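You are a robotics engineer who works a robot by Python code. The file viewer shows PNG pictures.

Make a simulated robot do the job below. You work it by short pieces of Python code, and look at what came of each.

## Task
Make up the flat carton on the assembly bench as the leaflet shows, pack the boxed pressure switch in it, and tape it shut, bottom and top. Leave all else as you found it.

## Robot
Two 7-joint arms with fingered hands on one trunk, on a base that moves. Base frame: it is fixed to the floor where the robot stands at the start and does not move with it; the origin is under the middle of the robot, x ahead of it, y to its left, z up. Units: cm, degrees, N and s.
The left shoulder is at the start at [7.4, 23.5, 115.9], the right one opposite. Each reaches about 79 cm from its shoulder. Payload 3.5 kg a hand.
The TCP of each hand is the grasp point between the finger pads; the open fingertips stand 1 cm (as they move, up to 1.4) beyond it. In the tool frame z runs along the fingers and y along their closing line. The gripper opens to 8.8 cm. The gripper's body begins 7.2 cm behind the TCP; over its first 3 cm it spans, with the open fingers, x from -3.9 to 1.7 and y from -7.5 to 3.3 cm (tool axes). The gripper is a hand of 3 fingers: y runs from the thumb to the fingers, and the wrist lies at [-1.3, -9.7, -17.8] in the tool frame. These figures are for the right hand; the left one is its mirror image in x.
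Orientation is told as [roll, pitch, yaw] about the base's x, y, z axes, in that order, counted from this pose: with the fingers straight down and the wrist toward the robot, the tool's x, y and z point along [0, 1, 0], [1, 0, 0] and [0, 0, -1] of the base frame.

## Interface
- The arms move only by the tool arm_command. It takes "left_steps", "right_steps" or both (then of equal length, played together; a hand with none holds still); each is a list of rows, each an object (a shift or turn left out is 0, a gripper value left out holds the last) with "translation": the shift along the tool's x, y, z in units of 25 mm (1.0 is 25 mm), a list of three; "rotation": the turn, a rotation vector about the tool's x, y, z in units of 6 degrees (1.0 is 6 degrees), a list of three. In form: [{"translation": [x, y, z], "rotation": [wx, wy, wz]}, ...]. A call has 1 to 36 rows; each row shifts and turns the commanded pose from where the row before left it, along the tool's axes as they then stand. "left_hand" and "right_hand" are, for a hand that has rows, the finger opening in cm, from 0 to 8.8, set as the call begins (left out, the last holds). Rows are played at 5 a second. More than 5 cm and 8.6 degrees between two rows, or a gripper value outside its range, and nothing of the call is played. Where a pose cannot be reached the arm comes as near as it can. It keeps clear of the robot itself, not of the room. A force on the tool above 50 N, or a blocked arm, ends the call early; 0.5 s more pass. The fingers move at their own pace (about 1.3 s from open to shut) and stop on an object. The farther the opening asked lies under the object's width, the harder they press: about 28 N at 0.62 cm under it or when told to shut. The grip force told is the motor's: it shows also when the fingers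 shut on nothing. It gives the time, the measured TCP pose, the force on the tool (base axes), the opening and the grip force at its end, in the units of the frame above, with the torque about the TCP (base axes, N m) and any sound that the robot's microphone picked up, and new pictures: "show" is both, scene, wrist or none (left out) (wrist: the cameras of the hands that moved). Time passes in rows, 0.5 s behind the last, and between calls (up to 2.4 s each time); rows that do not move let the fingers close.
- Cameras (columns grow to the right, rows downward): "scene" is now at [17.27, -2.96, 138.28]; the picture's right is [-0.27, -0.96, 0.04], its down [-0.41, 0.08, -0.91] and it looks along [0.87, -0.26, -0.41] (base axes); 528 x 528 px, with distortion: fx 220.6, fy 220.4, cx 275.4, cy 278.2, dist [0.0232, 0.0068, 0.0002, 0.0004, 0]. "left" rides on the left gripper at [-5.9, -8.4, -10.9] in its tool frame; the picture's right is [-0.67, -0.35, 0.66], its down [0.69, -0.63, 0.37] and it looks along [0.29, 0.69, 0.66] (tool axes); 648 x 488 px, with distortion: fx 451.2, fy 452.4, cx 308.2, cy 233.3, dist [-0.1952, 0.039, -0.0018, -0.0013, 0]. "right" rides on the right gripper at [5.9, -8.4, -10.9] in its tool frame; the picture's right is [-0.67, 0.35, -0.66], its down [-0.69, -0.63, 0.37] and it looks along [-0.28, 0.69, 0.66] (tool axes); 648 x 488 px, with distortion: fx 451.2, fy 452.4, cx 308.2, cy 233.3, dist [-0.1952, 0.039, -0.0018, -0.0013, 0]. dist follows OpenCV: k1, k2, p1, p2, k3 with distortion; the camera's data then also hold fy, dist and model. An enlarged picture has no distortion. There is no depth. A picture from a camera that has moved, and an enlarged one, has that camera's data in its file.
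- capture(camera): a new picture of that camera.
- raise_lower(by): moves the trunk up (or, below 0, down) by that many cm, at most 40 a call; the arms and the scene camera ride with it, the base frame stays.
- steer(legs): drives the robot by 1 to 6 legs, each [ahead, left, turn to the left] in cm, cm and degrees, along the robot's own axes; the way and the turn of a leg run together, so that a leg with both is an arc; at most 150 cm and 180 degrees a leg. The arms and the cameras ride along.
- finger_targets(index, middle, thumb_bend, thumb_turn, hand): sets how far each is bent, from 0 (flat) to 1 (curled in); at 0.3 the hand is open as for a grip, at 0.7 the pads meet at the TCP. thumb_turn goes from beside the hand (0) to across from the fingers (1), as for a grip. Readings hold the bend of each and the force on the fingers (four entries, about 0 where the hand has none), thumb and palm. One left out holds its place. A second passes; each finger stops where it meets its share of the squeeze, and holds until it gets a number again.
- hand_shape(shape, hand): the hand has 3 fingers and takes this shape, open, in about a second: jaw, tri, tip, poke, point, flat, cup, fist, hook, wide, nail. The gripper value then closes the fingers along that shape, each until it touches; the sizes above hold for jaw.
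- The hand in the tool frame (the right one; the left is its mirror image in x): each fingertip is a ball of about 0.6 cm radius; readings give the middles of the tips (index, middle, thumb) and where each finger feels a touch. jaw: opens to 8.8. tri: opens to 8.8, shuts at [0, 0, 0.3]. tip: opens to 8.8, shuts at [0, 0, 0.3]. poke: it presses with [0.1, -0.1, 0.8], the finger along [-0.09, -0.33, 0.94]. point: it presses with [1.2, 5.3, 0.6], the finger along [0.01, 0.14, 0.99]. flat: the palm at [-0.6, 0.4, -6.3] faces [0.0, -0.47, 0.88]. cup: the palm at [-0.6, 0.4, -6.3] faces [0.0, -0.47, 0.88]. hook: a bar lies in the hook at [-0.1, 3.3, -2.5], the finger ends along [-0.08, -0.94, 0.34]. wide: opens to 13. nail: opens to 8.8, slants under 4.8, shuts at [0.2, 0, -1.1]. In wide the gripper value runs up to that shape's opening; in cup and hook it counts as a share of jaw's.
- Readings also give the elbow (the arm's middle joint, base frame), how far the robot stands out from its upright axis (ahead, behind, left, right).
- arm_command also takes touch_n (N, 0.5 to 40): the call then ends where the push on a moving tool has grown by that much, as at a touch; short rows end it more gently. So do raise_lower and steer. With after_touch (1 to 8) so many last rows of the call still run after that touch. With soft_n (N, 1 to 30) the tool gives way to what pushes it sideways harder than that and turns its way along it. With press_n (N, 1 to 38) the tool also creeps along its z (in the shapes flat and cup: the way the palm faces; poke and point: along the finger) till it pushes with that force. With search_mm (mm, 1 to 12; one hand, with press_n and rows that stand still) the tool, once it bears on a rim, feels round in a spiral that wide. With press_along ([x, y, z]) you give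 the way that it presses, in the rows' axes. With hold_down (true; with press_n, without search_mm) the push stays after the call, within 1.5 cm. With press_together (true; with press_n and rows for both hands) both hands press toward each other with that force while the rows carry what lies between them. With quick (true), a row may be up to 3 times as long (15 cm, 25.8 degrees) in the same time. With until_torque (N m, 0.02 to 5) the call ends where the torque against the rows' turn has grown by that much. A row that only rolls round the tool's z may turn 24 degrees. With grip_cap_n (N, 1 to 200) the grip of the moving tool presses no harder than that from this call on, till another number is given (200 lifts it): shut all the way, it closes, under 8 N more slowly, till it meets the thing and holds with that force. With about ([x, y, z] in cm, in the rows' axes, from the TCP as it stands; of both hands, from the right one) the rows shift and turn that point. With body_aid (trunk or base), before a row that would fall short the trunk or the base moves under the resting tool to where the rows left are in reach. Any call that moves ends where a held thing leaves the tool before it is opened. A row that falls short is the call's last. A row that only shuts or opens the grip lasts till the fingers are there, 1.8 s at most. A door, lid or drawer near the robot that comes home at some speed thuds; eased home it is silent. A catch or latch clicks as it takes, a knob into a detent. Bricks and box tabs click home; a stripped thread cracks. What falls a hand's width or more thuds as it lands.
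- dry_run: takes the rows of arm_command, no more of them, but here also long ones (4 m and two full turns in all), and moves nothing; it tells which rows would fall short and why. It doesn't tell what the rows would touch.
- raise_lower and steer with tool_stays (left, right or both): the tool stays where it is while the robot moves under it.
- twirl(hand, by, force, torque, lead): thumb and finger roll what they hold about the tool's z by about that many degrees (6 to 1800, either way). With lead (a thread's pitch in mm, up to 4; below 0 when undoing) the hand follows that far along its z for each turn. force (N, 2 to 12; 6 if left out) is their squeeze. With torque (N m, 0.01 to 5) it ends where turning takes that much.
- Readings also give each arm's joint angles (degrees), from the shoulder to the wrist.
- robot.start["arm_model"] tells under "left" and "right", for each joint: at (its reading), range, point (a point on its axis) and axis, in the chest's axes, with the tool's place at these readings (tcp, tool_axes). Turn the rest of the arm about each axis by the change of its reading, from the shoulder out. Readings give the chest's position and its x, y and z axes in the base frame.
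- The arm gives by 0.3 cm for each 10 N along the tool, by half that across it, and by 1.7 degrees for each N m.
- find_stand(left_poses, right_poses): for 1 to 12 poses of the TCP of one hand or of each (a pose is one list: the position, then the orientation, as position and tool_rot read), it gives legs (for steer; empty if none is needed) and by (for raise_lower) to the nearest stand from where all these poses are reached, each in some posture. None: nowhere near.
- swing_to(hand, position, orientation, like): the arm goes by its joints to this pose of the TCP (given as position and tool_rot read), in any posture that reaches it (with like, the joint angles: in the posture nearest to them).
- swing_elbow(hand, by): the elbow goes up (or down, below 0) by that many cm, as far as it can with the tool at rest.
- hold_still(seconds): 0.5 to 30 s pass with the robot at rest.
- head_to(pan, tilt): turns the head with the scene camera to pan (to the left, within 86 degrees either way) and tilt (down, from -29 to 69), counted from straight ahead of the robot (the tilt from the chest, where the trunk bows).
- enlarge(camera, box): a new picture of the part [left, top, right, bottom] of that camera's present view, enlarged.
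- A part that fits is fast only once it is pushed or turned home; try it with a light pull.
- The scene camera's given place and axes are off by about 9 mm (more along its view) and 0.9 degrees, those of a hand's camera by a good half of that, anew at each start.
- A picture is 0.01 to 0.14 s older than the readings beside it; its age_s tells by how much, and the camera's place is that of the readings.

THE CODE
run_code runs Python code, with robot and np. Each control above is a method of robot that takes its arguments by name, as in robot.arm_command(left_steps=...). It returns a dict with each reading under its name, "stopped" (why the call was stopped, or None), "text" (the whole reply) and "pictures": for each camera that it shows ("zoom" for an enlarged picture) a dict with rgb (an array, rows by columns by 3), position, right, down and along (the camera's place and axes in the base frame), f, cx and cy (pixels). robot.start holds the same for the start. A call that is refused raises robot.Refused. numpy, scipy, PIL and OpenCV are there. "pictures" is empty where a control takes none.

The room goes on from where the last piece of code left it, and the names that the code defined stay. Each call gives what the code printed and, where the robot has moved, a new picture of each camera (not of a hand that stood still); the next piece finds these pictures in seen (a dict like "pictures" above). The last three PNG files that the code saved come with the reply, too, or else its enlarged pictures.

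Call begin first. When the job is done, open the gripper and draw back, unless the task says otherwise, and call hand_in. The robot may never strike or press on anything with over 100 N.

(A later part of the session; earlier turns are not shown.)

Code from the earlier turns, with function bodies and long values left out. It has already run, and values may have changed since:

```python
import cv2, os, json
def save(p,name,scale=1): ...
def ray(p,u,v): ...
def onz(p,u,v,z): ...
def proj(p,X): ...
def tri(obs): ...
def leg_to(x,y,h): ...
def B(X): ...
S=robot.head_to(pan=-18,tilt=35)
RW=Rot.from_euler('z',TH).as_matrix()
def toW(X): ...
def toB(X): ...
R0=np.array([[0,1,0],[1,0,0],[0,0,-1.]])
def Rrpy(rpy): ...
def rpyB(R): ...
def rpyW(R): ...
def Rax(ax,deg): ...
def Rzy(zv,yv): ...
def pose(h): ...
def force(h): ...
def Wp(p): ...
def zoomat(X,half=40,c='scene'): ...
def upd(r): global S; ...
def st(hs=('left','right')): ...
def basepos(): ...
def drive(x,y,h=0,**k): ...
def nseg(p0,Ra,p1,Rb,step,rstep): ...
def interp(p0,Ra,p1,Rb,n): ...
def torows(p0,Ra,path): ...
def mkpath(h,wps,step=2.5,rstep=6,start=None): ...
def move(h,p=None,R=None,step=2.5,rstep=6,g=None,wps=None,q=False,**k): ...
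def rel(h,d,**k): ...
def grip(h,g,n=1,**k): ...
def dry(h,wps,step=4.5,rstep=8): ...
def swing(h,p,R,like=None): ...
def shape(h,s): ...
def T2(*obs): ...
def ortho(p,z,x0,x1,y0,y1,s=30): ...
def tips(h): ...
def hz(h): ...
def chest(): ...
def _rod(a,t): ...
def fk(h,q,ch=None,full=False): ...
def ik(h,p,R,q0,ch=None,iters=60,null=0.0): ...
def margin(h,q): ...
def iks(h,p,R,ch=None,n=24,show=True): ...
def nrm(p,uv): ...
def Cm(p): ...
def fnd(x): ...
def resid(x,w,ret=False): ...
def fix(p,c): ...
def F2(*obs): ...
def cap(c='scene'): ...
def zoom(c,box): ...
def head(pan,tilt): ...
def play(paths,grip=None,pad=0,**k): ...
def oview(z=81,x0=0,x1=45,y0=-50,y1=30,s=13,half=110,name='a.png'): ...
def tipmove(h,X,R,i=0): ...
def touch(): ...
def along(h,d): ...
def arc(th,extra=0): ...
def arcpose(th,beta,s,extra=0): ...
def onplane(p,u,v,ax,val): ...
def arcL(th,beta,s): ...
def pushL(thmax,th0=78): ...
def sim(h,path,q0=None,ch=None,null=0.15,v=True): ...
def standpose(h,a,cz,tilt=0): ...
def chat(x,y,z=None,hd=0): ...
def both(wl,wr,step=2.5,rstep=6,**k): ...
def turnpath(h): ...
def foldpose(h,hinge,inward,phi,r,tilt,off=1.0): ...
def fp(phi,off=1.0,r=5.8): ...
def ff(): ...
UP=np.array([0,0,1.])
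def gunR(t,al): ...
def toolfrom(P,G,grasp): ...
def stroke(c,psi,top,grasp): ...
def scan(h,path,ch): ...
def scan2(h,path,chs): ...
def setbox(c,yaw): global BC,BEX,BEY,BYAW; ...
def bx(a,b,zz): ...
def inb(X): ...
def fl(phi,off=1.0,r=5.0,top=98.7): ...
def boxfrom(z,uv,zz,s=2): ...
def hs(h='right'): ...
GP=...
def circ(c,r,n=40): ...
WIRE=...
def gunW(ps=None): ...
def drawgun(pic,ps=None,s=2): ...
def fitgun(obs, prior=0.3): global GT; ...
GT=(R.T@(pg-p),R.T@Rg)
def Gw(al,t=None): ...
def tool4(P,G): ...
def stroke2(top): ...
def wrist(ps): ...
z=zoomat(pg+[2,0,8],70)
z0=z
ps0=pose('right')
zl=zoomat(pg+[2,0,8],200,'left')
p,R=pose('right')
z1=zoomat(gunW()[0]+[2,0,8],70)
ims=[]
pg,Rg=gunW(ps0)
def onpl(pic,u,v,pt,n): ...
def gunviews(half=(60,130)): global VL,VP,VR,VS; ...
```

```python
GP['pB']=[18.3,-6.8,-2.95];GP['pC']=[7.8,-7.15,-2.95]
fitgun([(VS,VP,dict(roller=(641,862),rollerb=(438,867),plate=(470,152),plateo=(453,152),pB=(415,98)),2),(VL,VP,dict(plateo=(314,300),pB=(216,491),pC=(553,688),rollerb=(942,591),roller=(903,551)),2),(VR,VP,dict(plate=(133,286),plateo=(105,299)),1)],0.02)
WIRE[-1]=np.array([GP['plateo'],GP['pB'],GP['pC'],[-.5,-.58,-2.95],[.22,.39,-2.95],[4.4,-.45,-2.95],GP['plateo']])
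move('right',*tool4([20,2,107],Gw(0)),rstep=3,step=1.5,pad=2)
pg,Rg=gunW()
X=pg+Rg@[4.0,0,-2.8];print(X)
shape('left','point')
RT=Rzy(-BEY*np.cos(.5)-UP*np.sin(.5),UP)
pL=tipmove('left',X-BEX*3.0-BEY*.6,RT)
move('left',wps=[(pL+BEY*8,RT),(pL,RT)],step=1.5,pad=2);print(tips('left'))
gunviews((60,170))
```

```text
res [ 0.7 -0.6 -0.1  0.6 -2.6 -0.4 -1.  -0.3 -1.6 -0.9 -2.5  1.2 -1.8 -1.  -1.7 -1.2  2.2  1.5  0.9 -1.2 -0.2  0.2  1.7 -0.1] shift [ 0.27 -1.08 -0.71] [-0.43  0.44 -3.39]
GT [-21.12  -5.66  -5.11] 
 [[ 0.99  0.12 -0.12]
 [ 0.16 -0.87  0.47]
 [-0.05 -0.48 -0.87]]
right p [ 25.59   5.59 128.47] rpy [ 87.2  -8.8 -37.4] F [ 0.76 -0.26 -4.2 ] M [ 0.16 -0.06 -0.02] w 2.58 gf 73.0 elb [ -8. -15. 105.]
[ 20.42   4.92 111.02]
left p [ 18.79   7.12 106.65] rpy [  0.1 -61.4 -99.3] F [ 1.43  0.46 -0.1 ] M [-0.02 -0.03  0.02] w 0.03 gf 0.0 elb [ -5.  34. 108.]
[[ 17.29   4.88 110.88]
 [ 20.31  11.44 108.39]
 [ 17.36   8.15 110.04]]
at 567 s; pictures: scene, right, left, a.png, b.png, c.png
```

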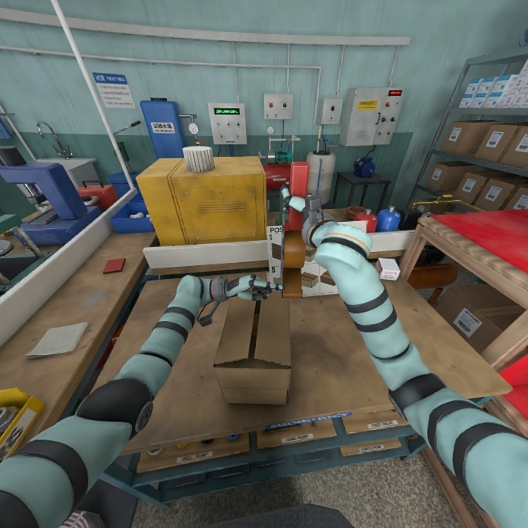

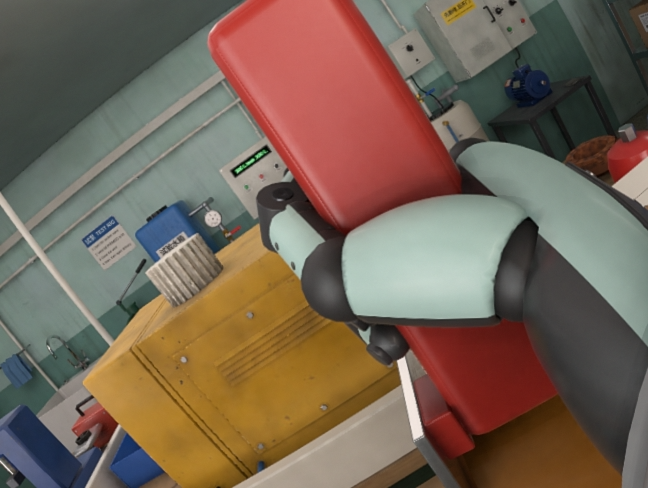

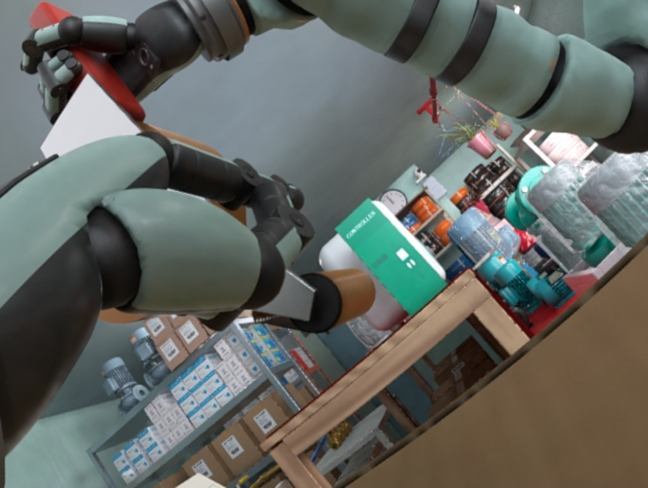

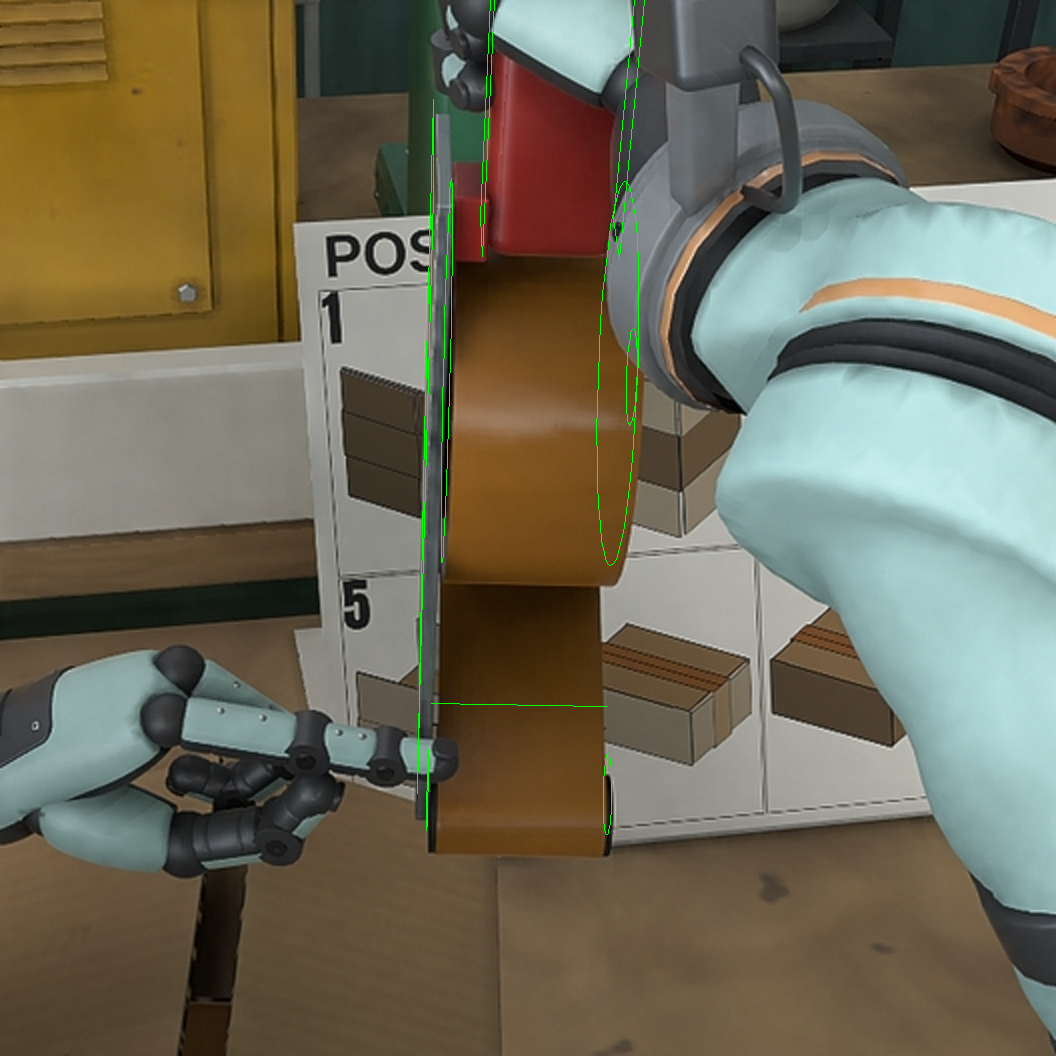

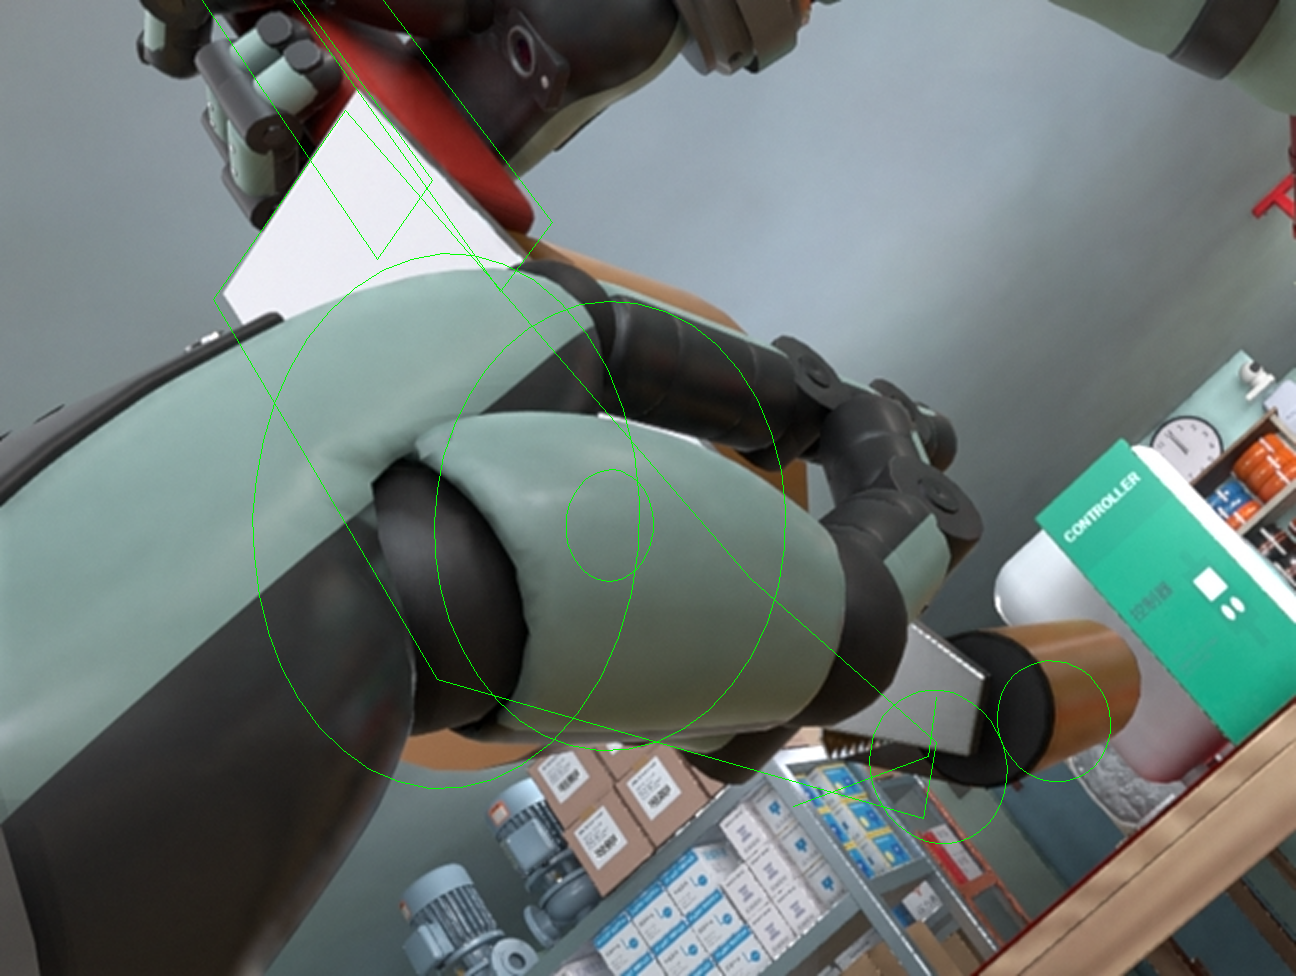

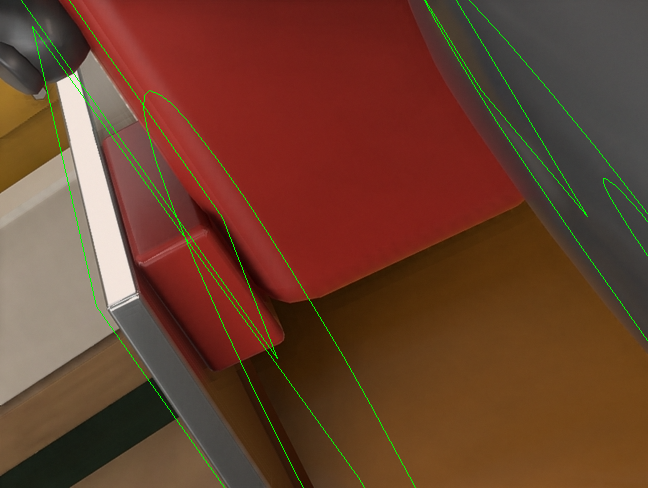

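```python
def ptrack():
    global TPL
    p=zoom('right',[380,330,580,480]);g=cv2.cvtColor(p['rgb'],cv2.COLOR_RGB2GRAY)
    return p
p0=pose('right')[0];d=0
for i in range(16):
    rel('right',-BEX*.5,pad=3,q=True);d=(p0-pose('right')[0])@BEX
    f=S['left_finger forces'][0]
    print(round(d,2),'finger',f,'M',RW.T@np.array(S['right_moment']),S['right_finger forces'],S['right_bend'])
    if f>5.5: break
save(zoom('right',[380,330,580,480]),'a.png')
save(drawgun(zoom('left',[100,0,500,400]),s=1.5),'b.png')
```

```text
0.5 finger 0.0 M [ 0.15 -0.03 -0.01] [29.6, 9.9, 0.0, 0.0, 50.9, 55.7] [0.91, 0.91, 0.89, 0.69]
0.96 finger 0.0 M [ 0.15 -0.01  0.03] [29.6, 9.9, 0.0, 0.0, 50.9, 55.6] [0.91, 0.91, 0.89, 0.69]
1.46 finger 0.2 M [ 0.14 -0.05 -0.02] [29.7, 10.1, 0.0, 0.0, 50.8, 55.6] [0.91, 0.91, 0.89, 0.69]
2.08 finger 0.6 M [ 0.19 -0.14  0.01] [29.8, 10.2, 0.1, 0.1, 50.5, 55.4] [0.91, 0.91, 0.89, 0.69]
2.71 finger 1.4 M [ 0.11 -0.33  0.03] [29.2, 9.6, 0.1, 0.1, 51.3, 54.9] [0.91, 0.91, 0.89, 0.7]
3.16 finger 1.9 M [ 0.06 -0.39  0.04] [28.7, 9.3, 0.0, 0.0, 51.7, 54.8] [0.91, 0.91, 0.89, 0.7]
3.51 finger 2.5 M [-0.01 -0.44  0.07] [28.4, 9.5, 0.0, 0.0, 51.8, 54.3] [0.91, 0.91, 0.89, 0.7]
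4.1 finger 3.1 M [-0.03 -0.51  0.07] [28.0, 9.6, 0.1, 0.0, 52.1, 54.2] [0.91, 0.91, 0.89, 0.7]
4.69 finger 3.7 M [-0.09 -0.58  0.06] [27.9, 9.8, 0.1, 0.1, 52.3, 54.1] [0.91, 0.9, 0.89, 0.71]
5.11 finger 4.3 M [-0.17 -0.66  0.1 ] [27.7, 9.9, 0.0, 0.1, 53.0, 54.1] [0.91, 0.9, 0.9, 0.71]
5.61 finger 4.7 M [-0.24 -0.72  0.09] [27.7, 10.5, 0.1, 0.0, 53.2, 54.5] [0.91, 0.9, 0.9, 0.71]
6.0 finger 5.3 M [-0.19 -0.83  0.1 ] [27.4, 11.1, 0.0, 0.1, 54.2, 54.6] [0.9, 0.9, 0.9, 0.72]
6.61 finger 6.0 M [-0.25 -0.93  0.11] [27.6, 12.5, 0.0, 0.0, 54.7, 55.1] [0.9, 0.9, 0.9, 0.72]
at 580 s; pictures: scene, right, a.png, b.png
```

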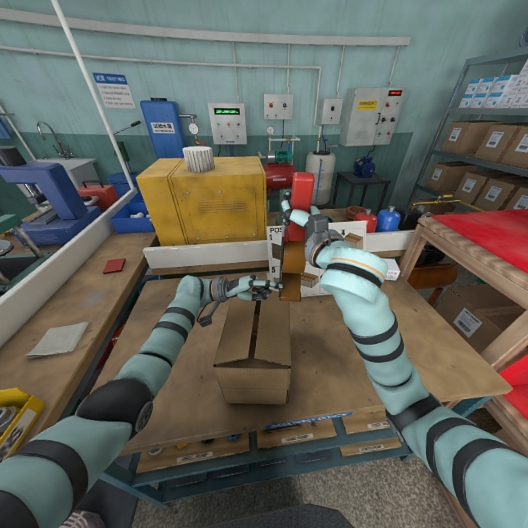

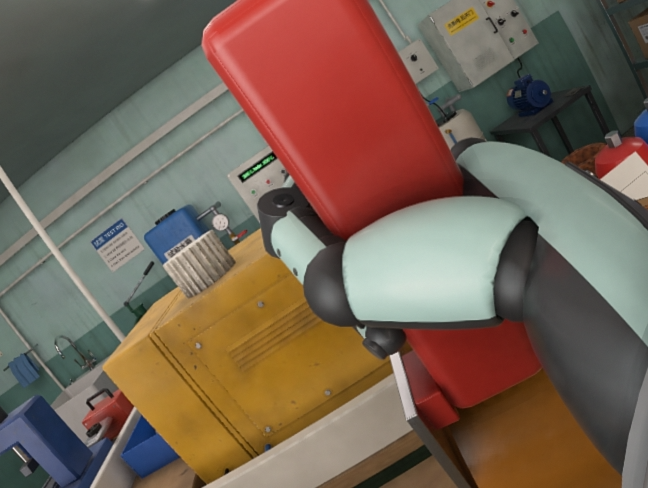

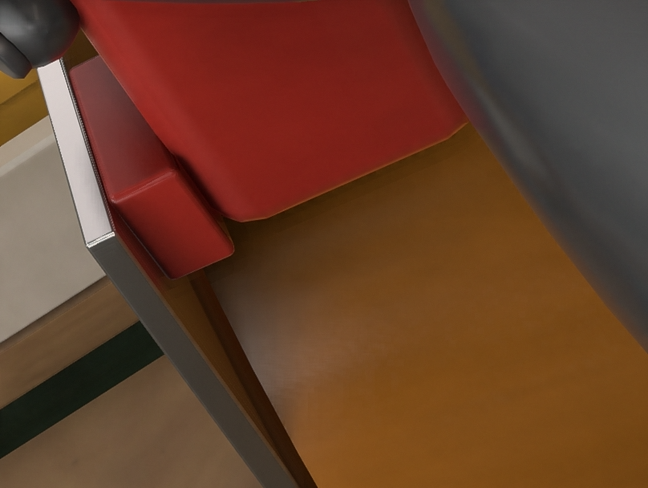

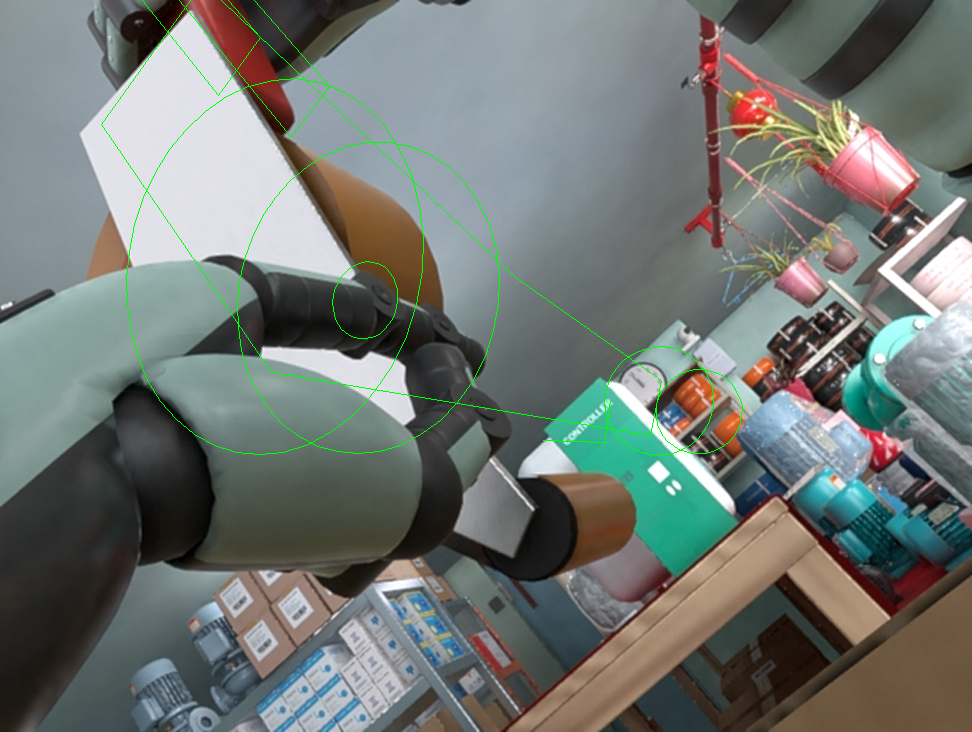

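```python
for i in range(8):
    rel('right',BEX*1.0,step=.5,pad=3,q=True);d=(p0-pose('right')[0])@BEX
    f=S['left_finger forces'][0]
    print(round(d,2),'finger',f,'M',RW.T@np.array(S['right_moment']),S['right_finger forces'],S['right_bend'])
rel('left',BEY*8+UP*3,q=True)
move('left',[20,28,118],Rax('x',-32)@Rax('z',-90)@R0,pad=2)
gunviews()
```

```text
5.43 finger 4.0 M [-0.15 -0.59  0.08] [27.5, 11.3, 0.0, 0.0, 52.8, 55.2] [0.9, 0.9, 0.9, 0.72]
4.47 finger 2.8 M [-0.07 -0.43  0.09] [28.2, 11.1, 0.1, 0.0, 52.2, 56.1] [0.91, 0.9, 0.9, 0.71]
3.6 finger 1.6 M [ 0.05 -0.24  0.01] [29.1, 11.0, 0.0, 0.1, 51.3, 56.6] [0.91, 0.91, 0.9, 0.7]
2.56 finger 0.5 M [ 0.14 -0.12  0.05] [30.0, 11.0, 0.0, 0.0, 51.1, 57.1] [0.91, 0.91, 0.9, 0.7]
1.72 finger 0.1 M [ 0.13 -0.05  0.03] [30.4, 11.1, 0.0, 0.0, 51.2, 57.3] [0.91, 0.91, 0.9, 0.69]
0.48 finger 0.0 M [ 0.13 -0.05  0.02] [30.6, 10.9, 0.1, 0.0, 51.3, 57.1] [0.91, 0.91, 0.9, 0.69]
-0.47 finger 0.0 M [ 0.16 -0.05 -0.01] [30.6, 10.9, 0.0, 0.0, 51.3, 57.1] [0.91, 0.91, 0.9, 0.69]
-1.44 finger 0.1 M [ 0.17 -0.03  0.  ] [30.4, 10.7, 0.0, 0.0, 51.3, 57.0] [0.91, 0.91, 0.9, 0.69]
left p [ 20.05  27.9  117.9 ] rpy [  0.1 -32.3 -90.2] F [-0.18  0.7   0.2 ] M [ 0.02 -0.02 -0.04] w 8.05 gf 0.0 elb [ -4.  49. 114.]
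at 593 s; pictures: scene, right, left, a.png, b.png, c.png
```

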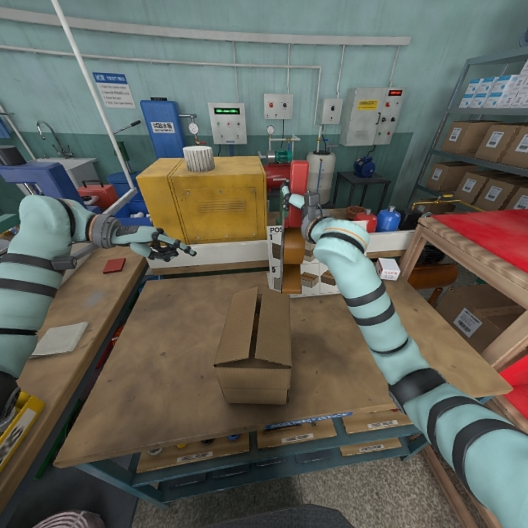

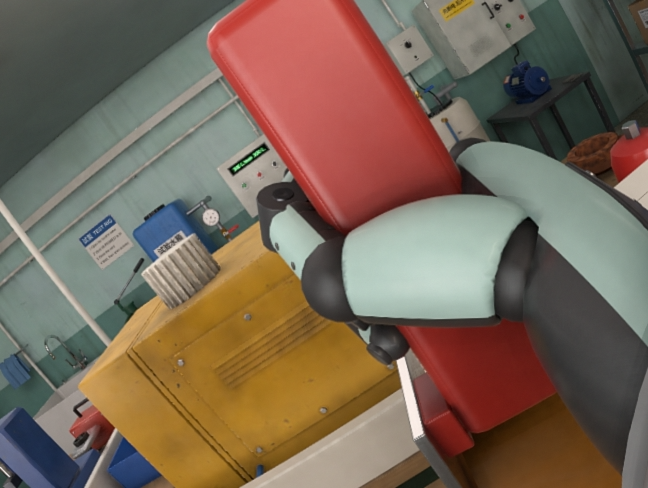

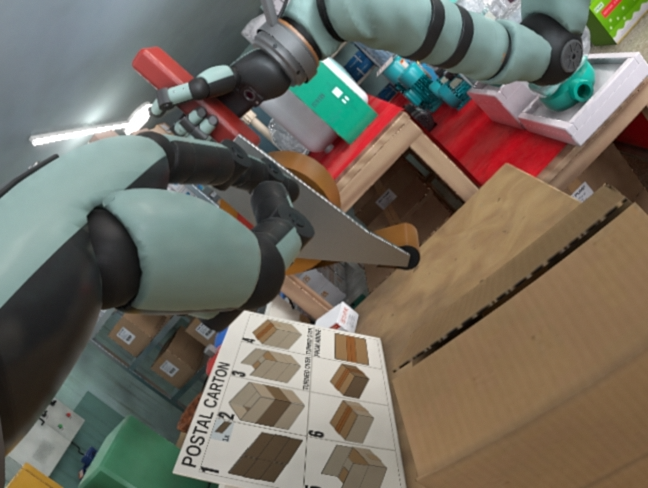

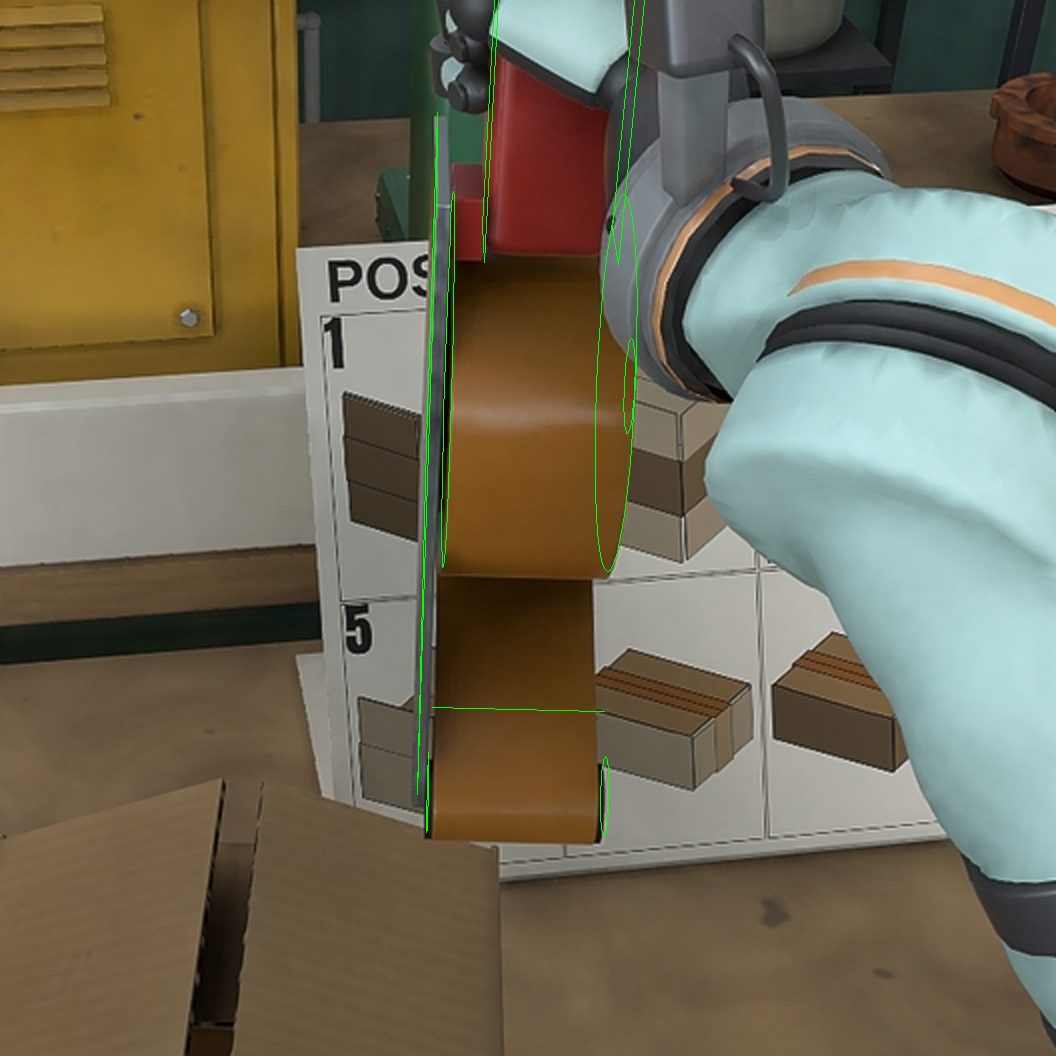

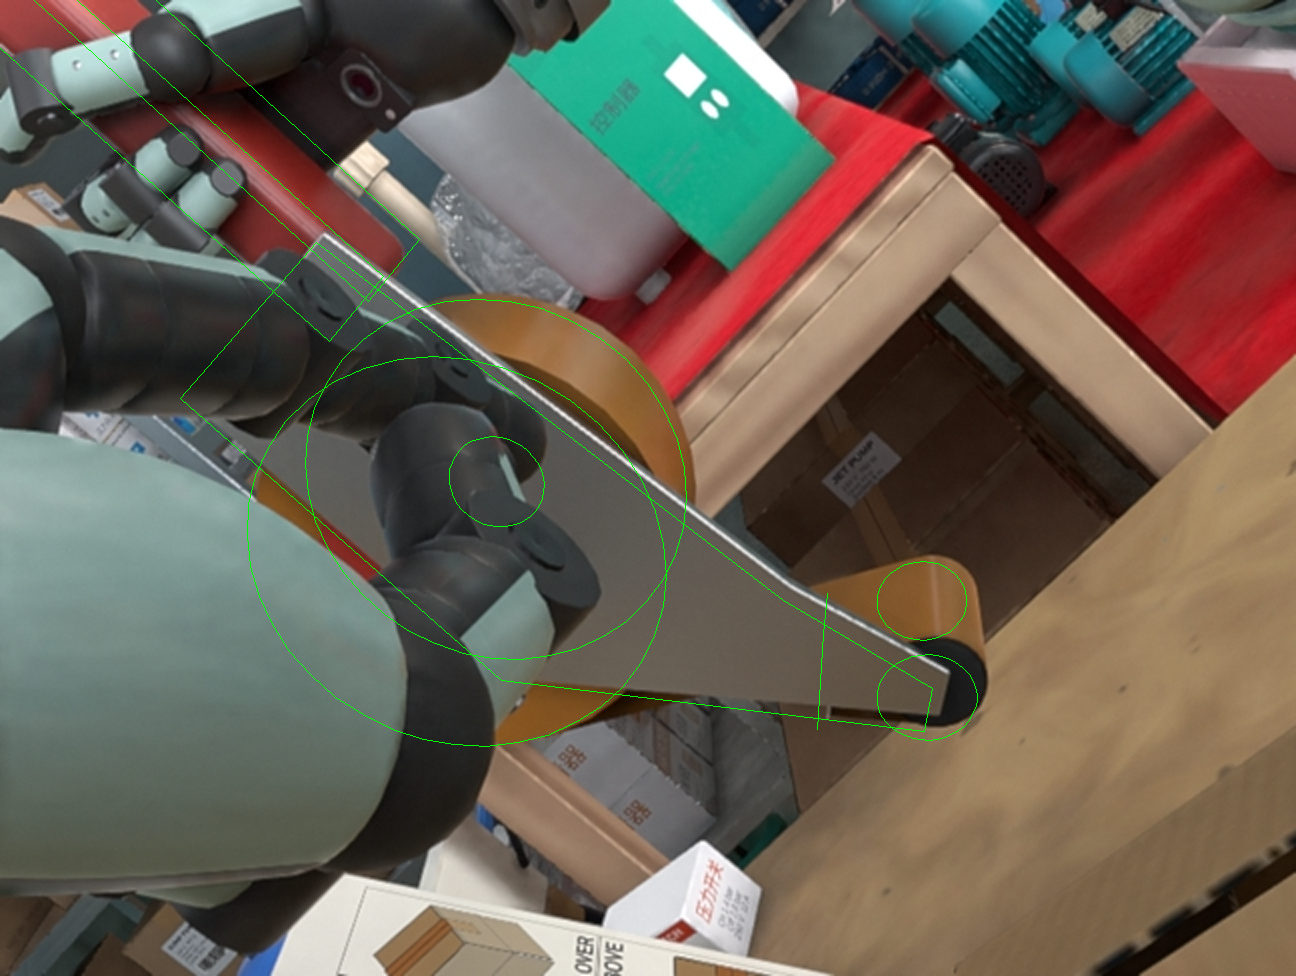

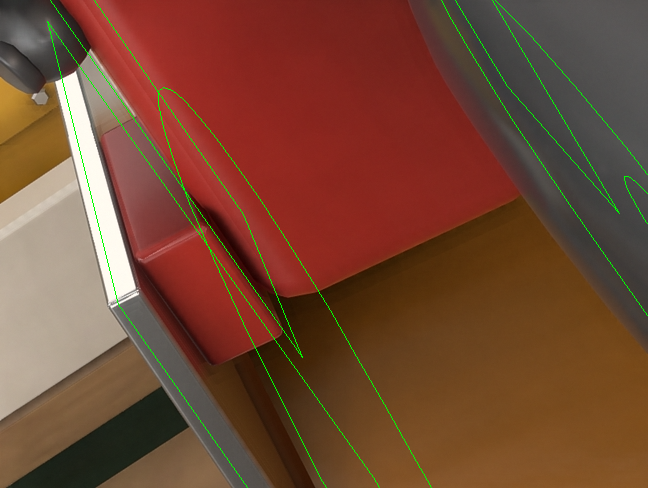

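```python
shape('left','jaw')
move('left',[18,26,114],Rax('z',12)@Rax('x',-25)@Rax('z',-90)@R0,pad=2)
upd(robot.hold_still(seconds=2));M0=RW.T@np.array(S['right_moment']);F0=force('right');print(M0,F0)
gunviews((55,140))
save(VS,'a.png',2);save(VL,'b.png',2)
```

```text
left p [ 17.86  26.06 114.14] rpy [ -0.  -24.7 -77.8] F [-0.03 -0.09 -0.2 ] M [-0.   -0.01  0.02] w 8.07 gf 0.0 elb [ -7.  51. 110.]
[ 0.14 -0.02  0.01] [-0.38  0.13 -4.6 ]
at 599 s; pictures: scene, left, c.png, a.png, b.png
```

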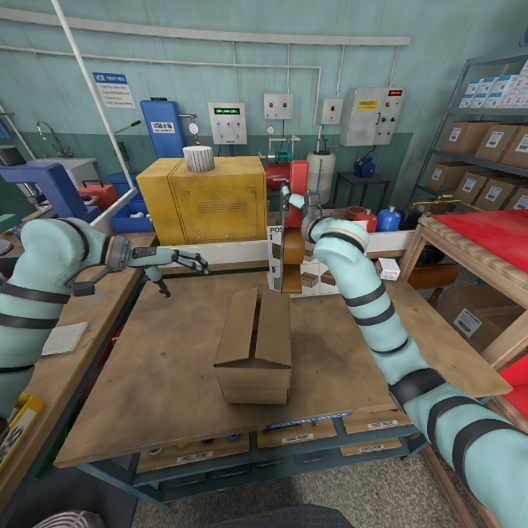

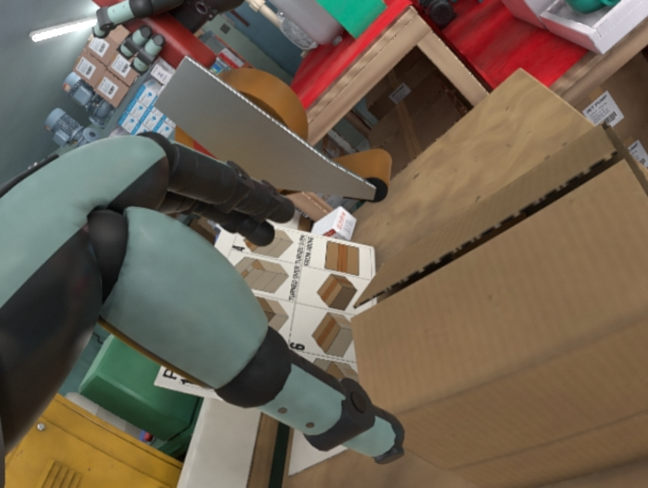

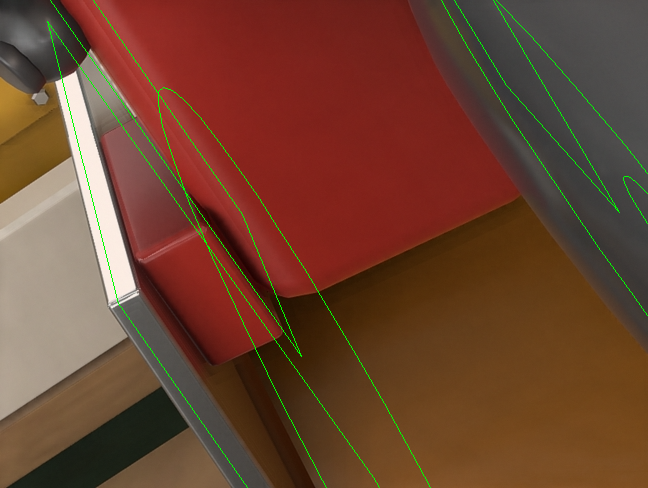

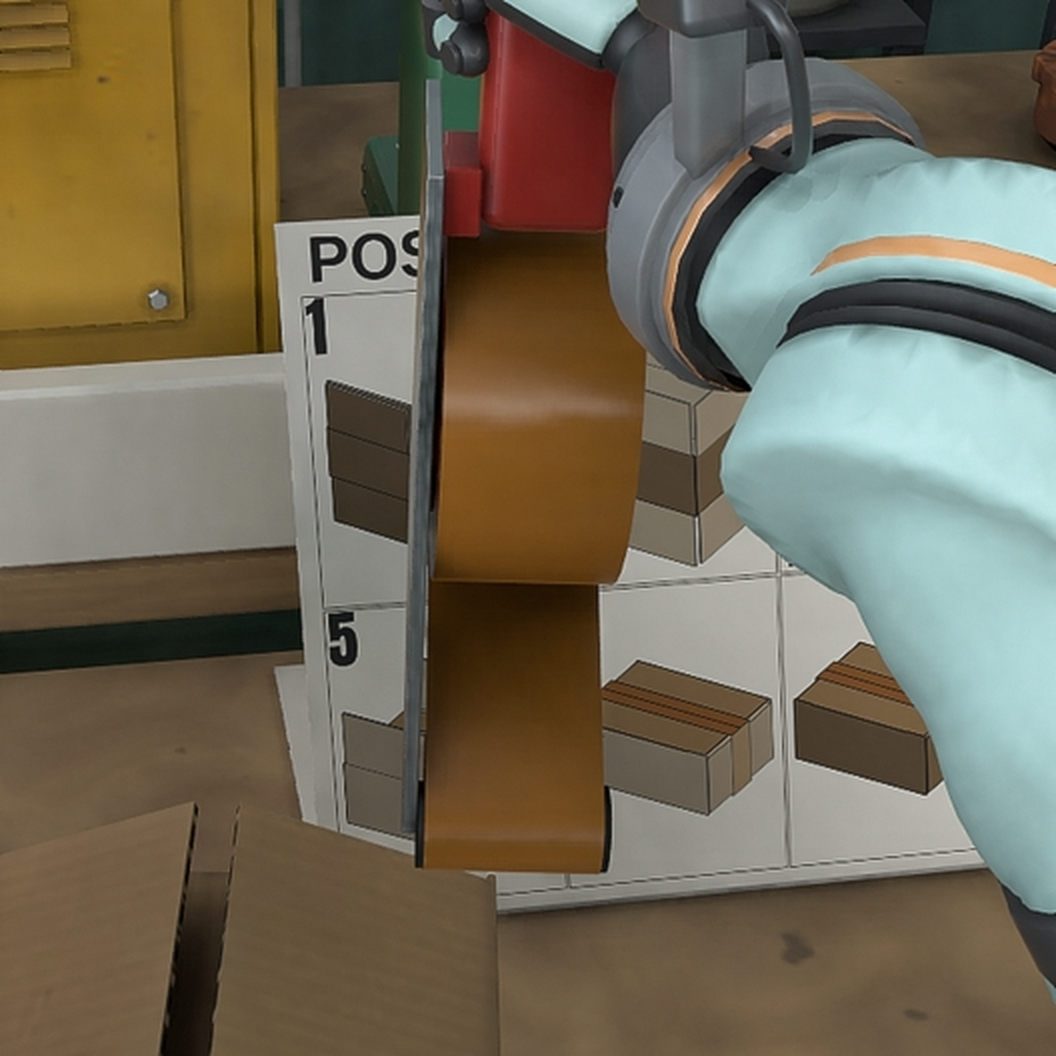

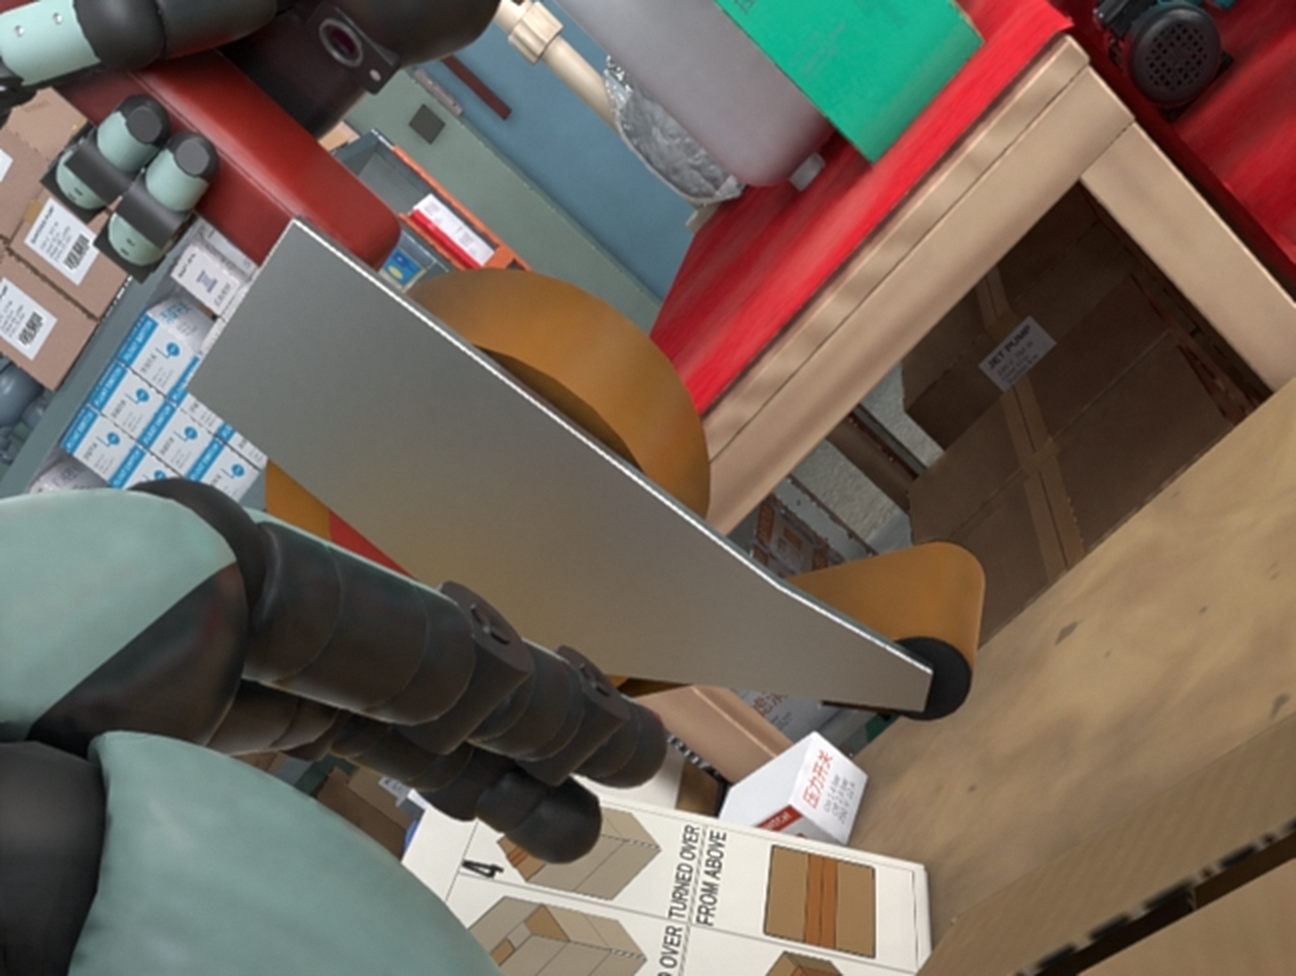

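```python
fitgun([(VS,VP,dict(roller=(607,829),rollerb=(419,824),plate=(443,178),plateo=(428,178),pB=(427,80)),2),(VL,VP,dict(plateo=(294,223),pB=(188,389),rollerb=(922,678),roller=(936,582)),2)],0.02)
PVg=np.array([21.8,-2.5,0]);KG=3.7;KA=1/np.radians(1.7)
def tauw(F=None,M=None,ps=None):
    p,R=ps or pose('right');F=force('right') if F is None else F;M=RW.T@np.array(S['right_moment']) if M is None else M
    pv=R@(GT[0]+GT[1]@PVg);return (M+np.cross(-pv/100,F))@(R@GT[1][:,2])
TAU0=tauw(np.array([0,0,-4.4]),M0,VP);print('pivot',GT[0]+GT[1]@PVg,'tau0',TAU0)
def gunW(ps=None,tau=None):
    p,R=ps or pose('right');tau=tauw() if tau is None else tau
    Rg=R@GT[1];pv=p+R@GT[0]+Rg@PVg;Rg=Rg@Rax('z',np.degrees((tau-TAU0)/KG));return pv-Rg@PVg,Rg
MG=4.4
pg,Rg=gunW(VP,TAU0);print(inb(pg),Rg.T@np.stack([BEX,BEY,UP],1))
# centre of mass: from the lying lift (8.8 cm toward the roller) and the hanging moment
COM=np.array([12.6,0,0]);COM[1]=PVg[1]-abs(TAU0)/MG*100;print(COM)
def tau_model(G,Fr=np.zeros(3)):
    return (np.cross(G@(COM-PVg)/100,[0,0,-MG])+np.cross(G@(-PVg)/100,Fr))@G[:,2]
print(tau_model(Rg),TAU0)
def cmd4(P,G,tau):
    pv=np.array(P,float)+G@PVg;G0=G@Rax('z',-np.degrees((tau-TAU0)/KG));return tool4(pv-G0@PVg,G0)
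G=Gw(-30);t=cmd4(bx(4,-4,108),G,tau_model(G))
dry('right',[t]);move('right',*t,rstep=3,step=1.5,pad=5);print(tauw(),tau_model(G),inb(gunW()[0]))
gunviews((60,150))
```

```text
res [ 2.1 -1.3 -0.6  0.1  0.2 -1.4  0.9 -1.5 -1.6 -1.   1.4  0.8 -1.  -1.3  2.1  3.6  2.8 -0.8] shift [ 0.07 -0.28 -0.15] [ 1.66 -0.32 -0.74]
GT [-21.04  -5.94  -5.25] 
 [[ 0.98  0.13 -0.13]
 [ 0.18 -0.85  0.49]
 [-0.05 -0.51 -0.86]]
pivot [ 0.07  0.02 -5.04] tau0 -0.112823938618276
[  5.32  -8.79 106.89] [[ 0.02 -0.01  1.  ]
 [-1.   -0.03  0.02]
 [ 0.03 -1.   -0.01]]
[12.6  -5.06  0.  ]
-0.10508735692835373 -0.112823938618276
every row is in reach
right fingertips at the last pose, as now bent (base frame): [[226.4, -26.1, 126.0], [225.7, -26.2, 125.0], [230.1, -25.5, 127.3]]
right p [ 36.05   8.79 124.2 ] rpy [ 70.5  18.2 -40.5] F [ 0.22  0.03 -4.5 ] M [ 0.12 -0.19  0.03] w 2.58 gf 73.6 elb [ -2.  -9. 114.]
0.08353433279210717 0.1046916030015568 [  4.13  -3.88 108.16]
at 606 s; pictures: scene, right, a.png, b.png, c.png
```

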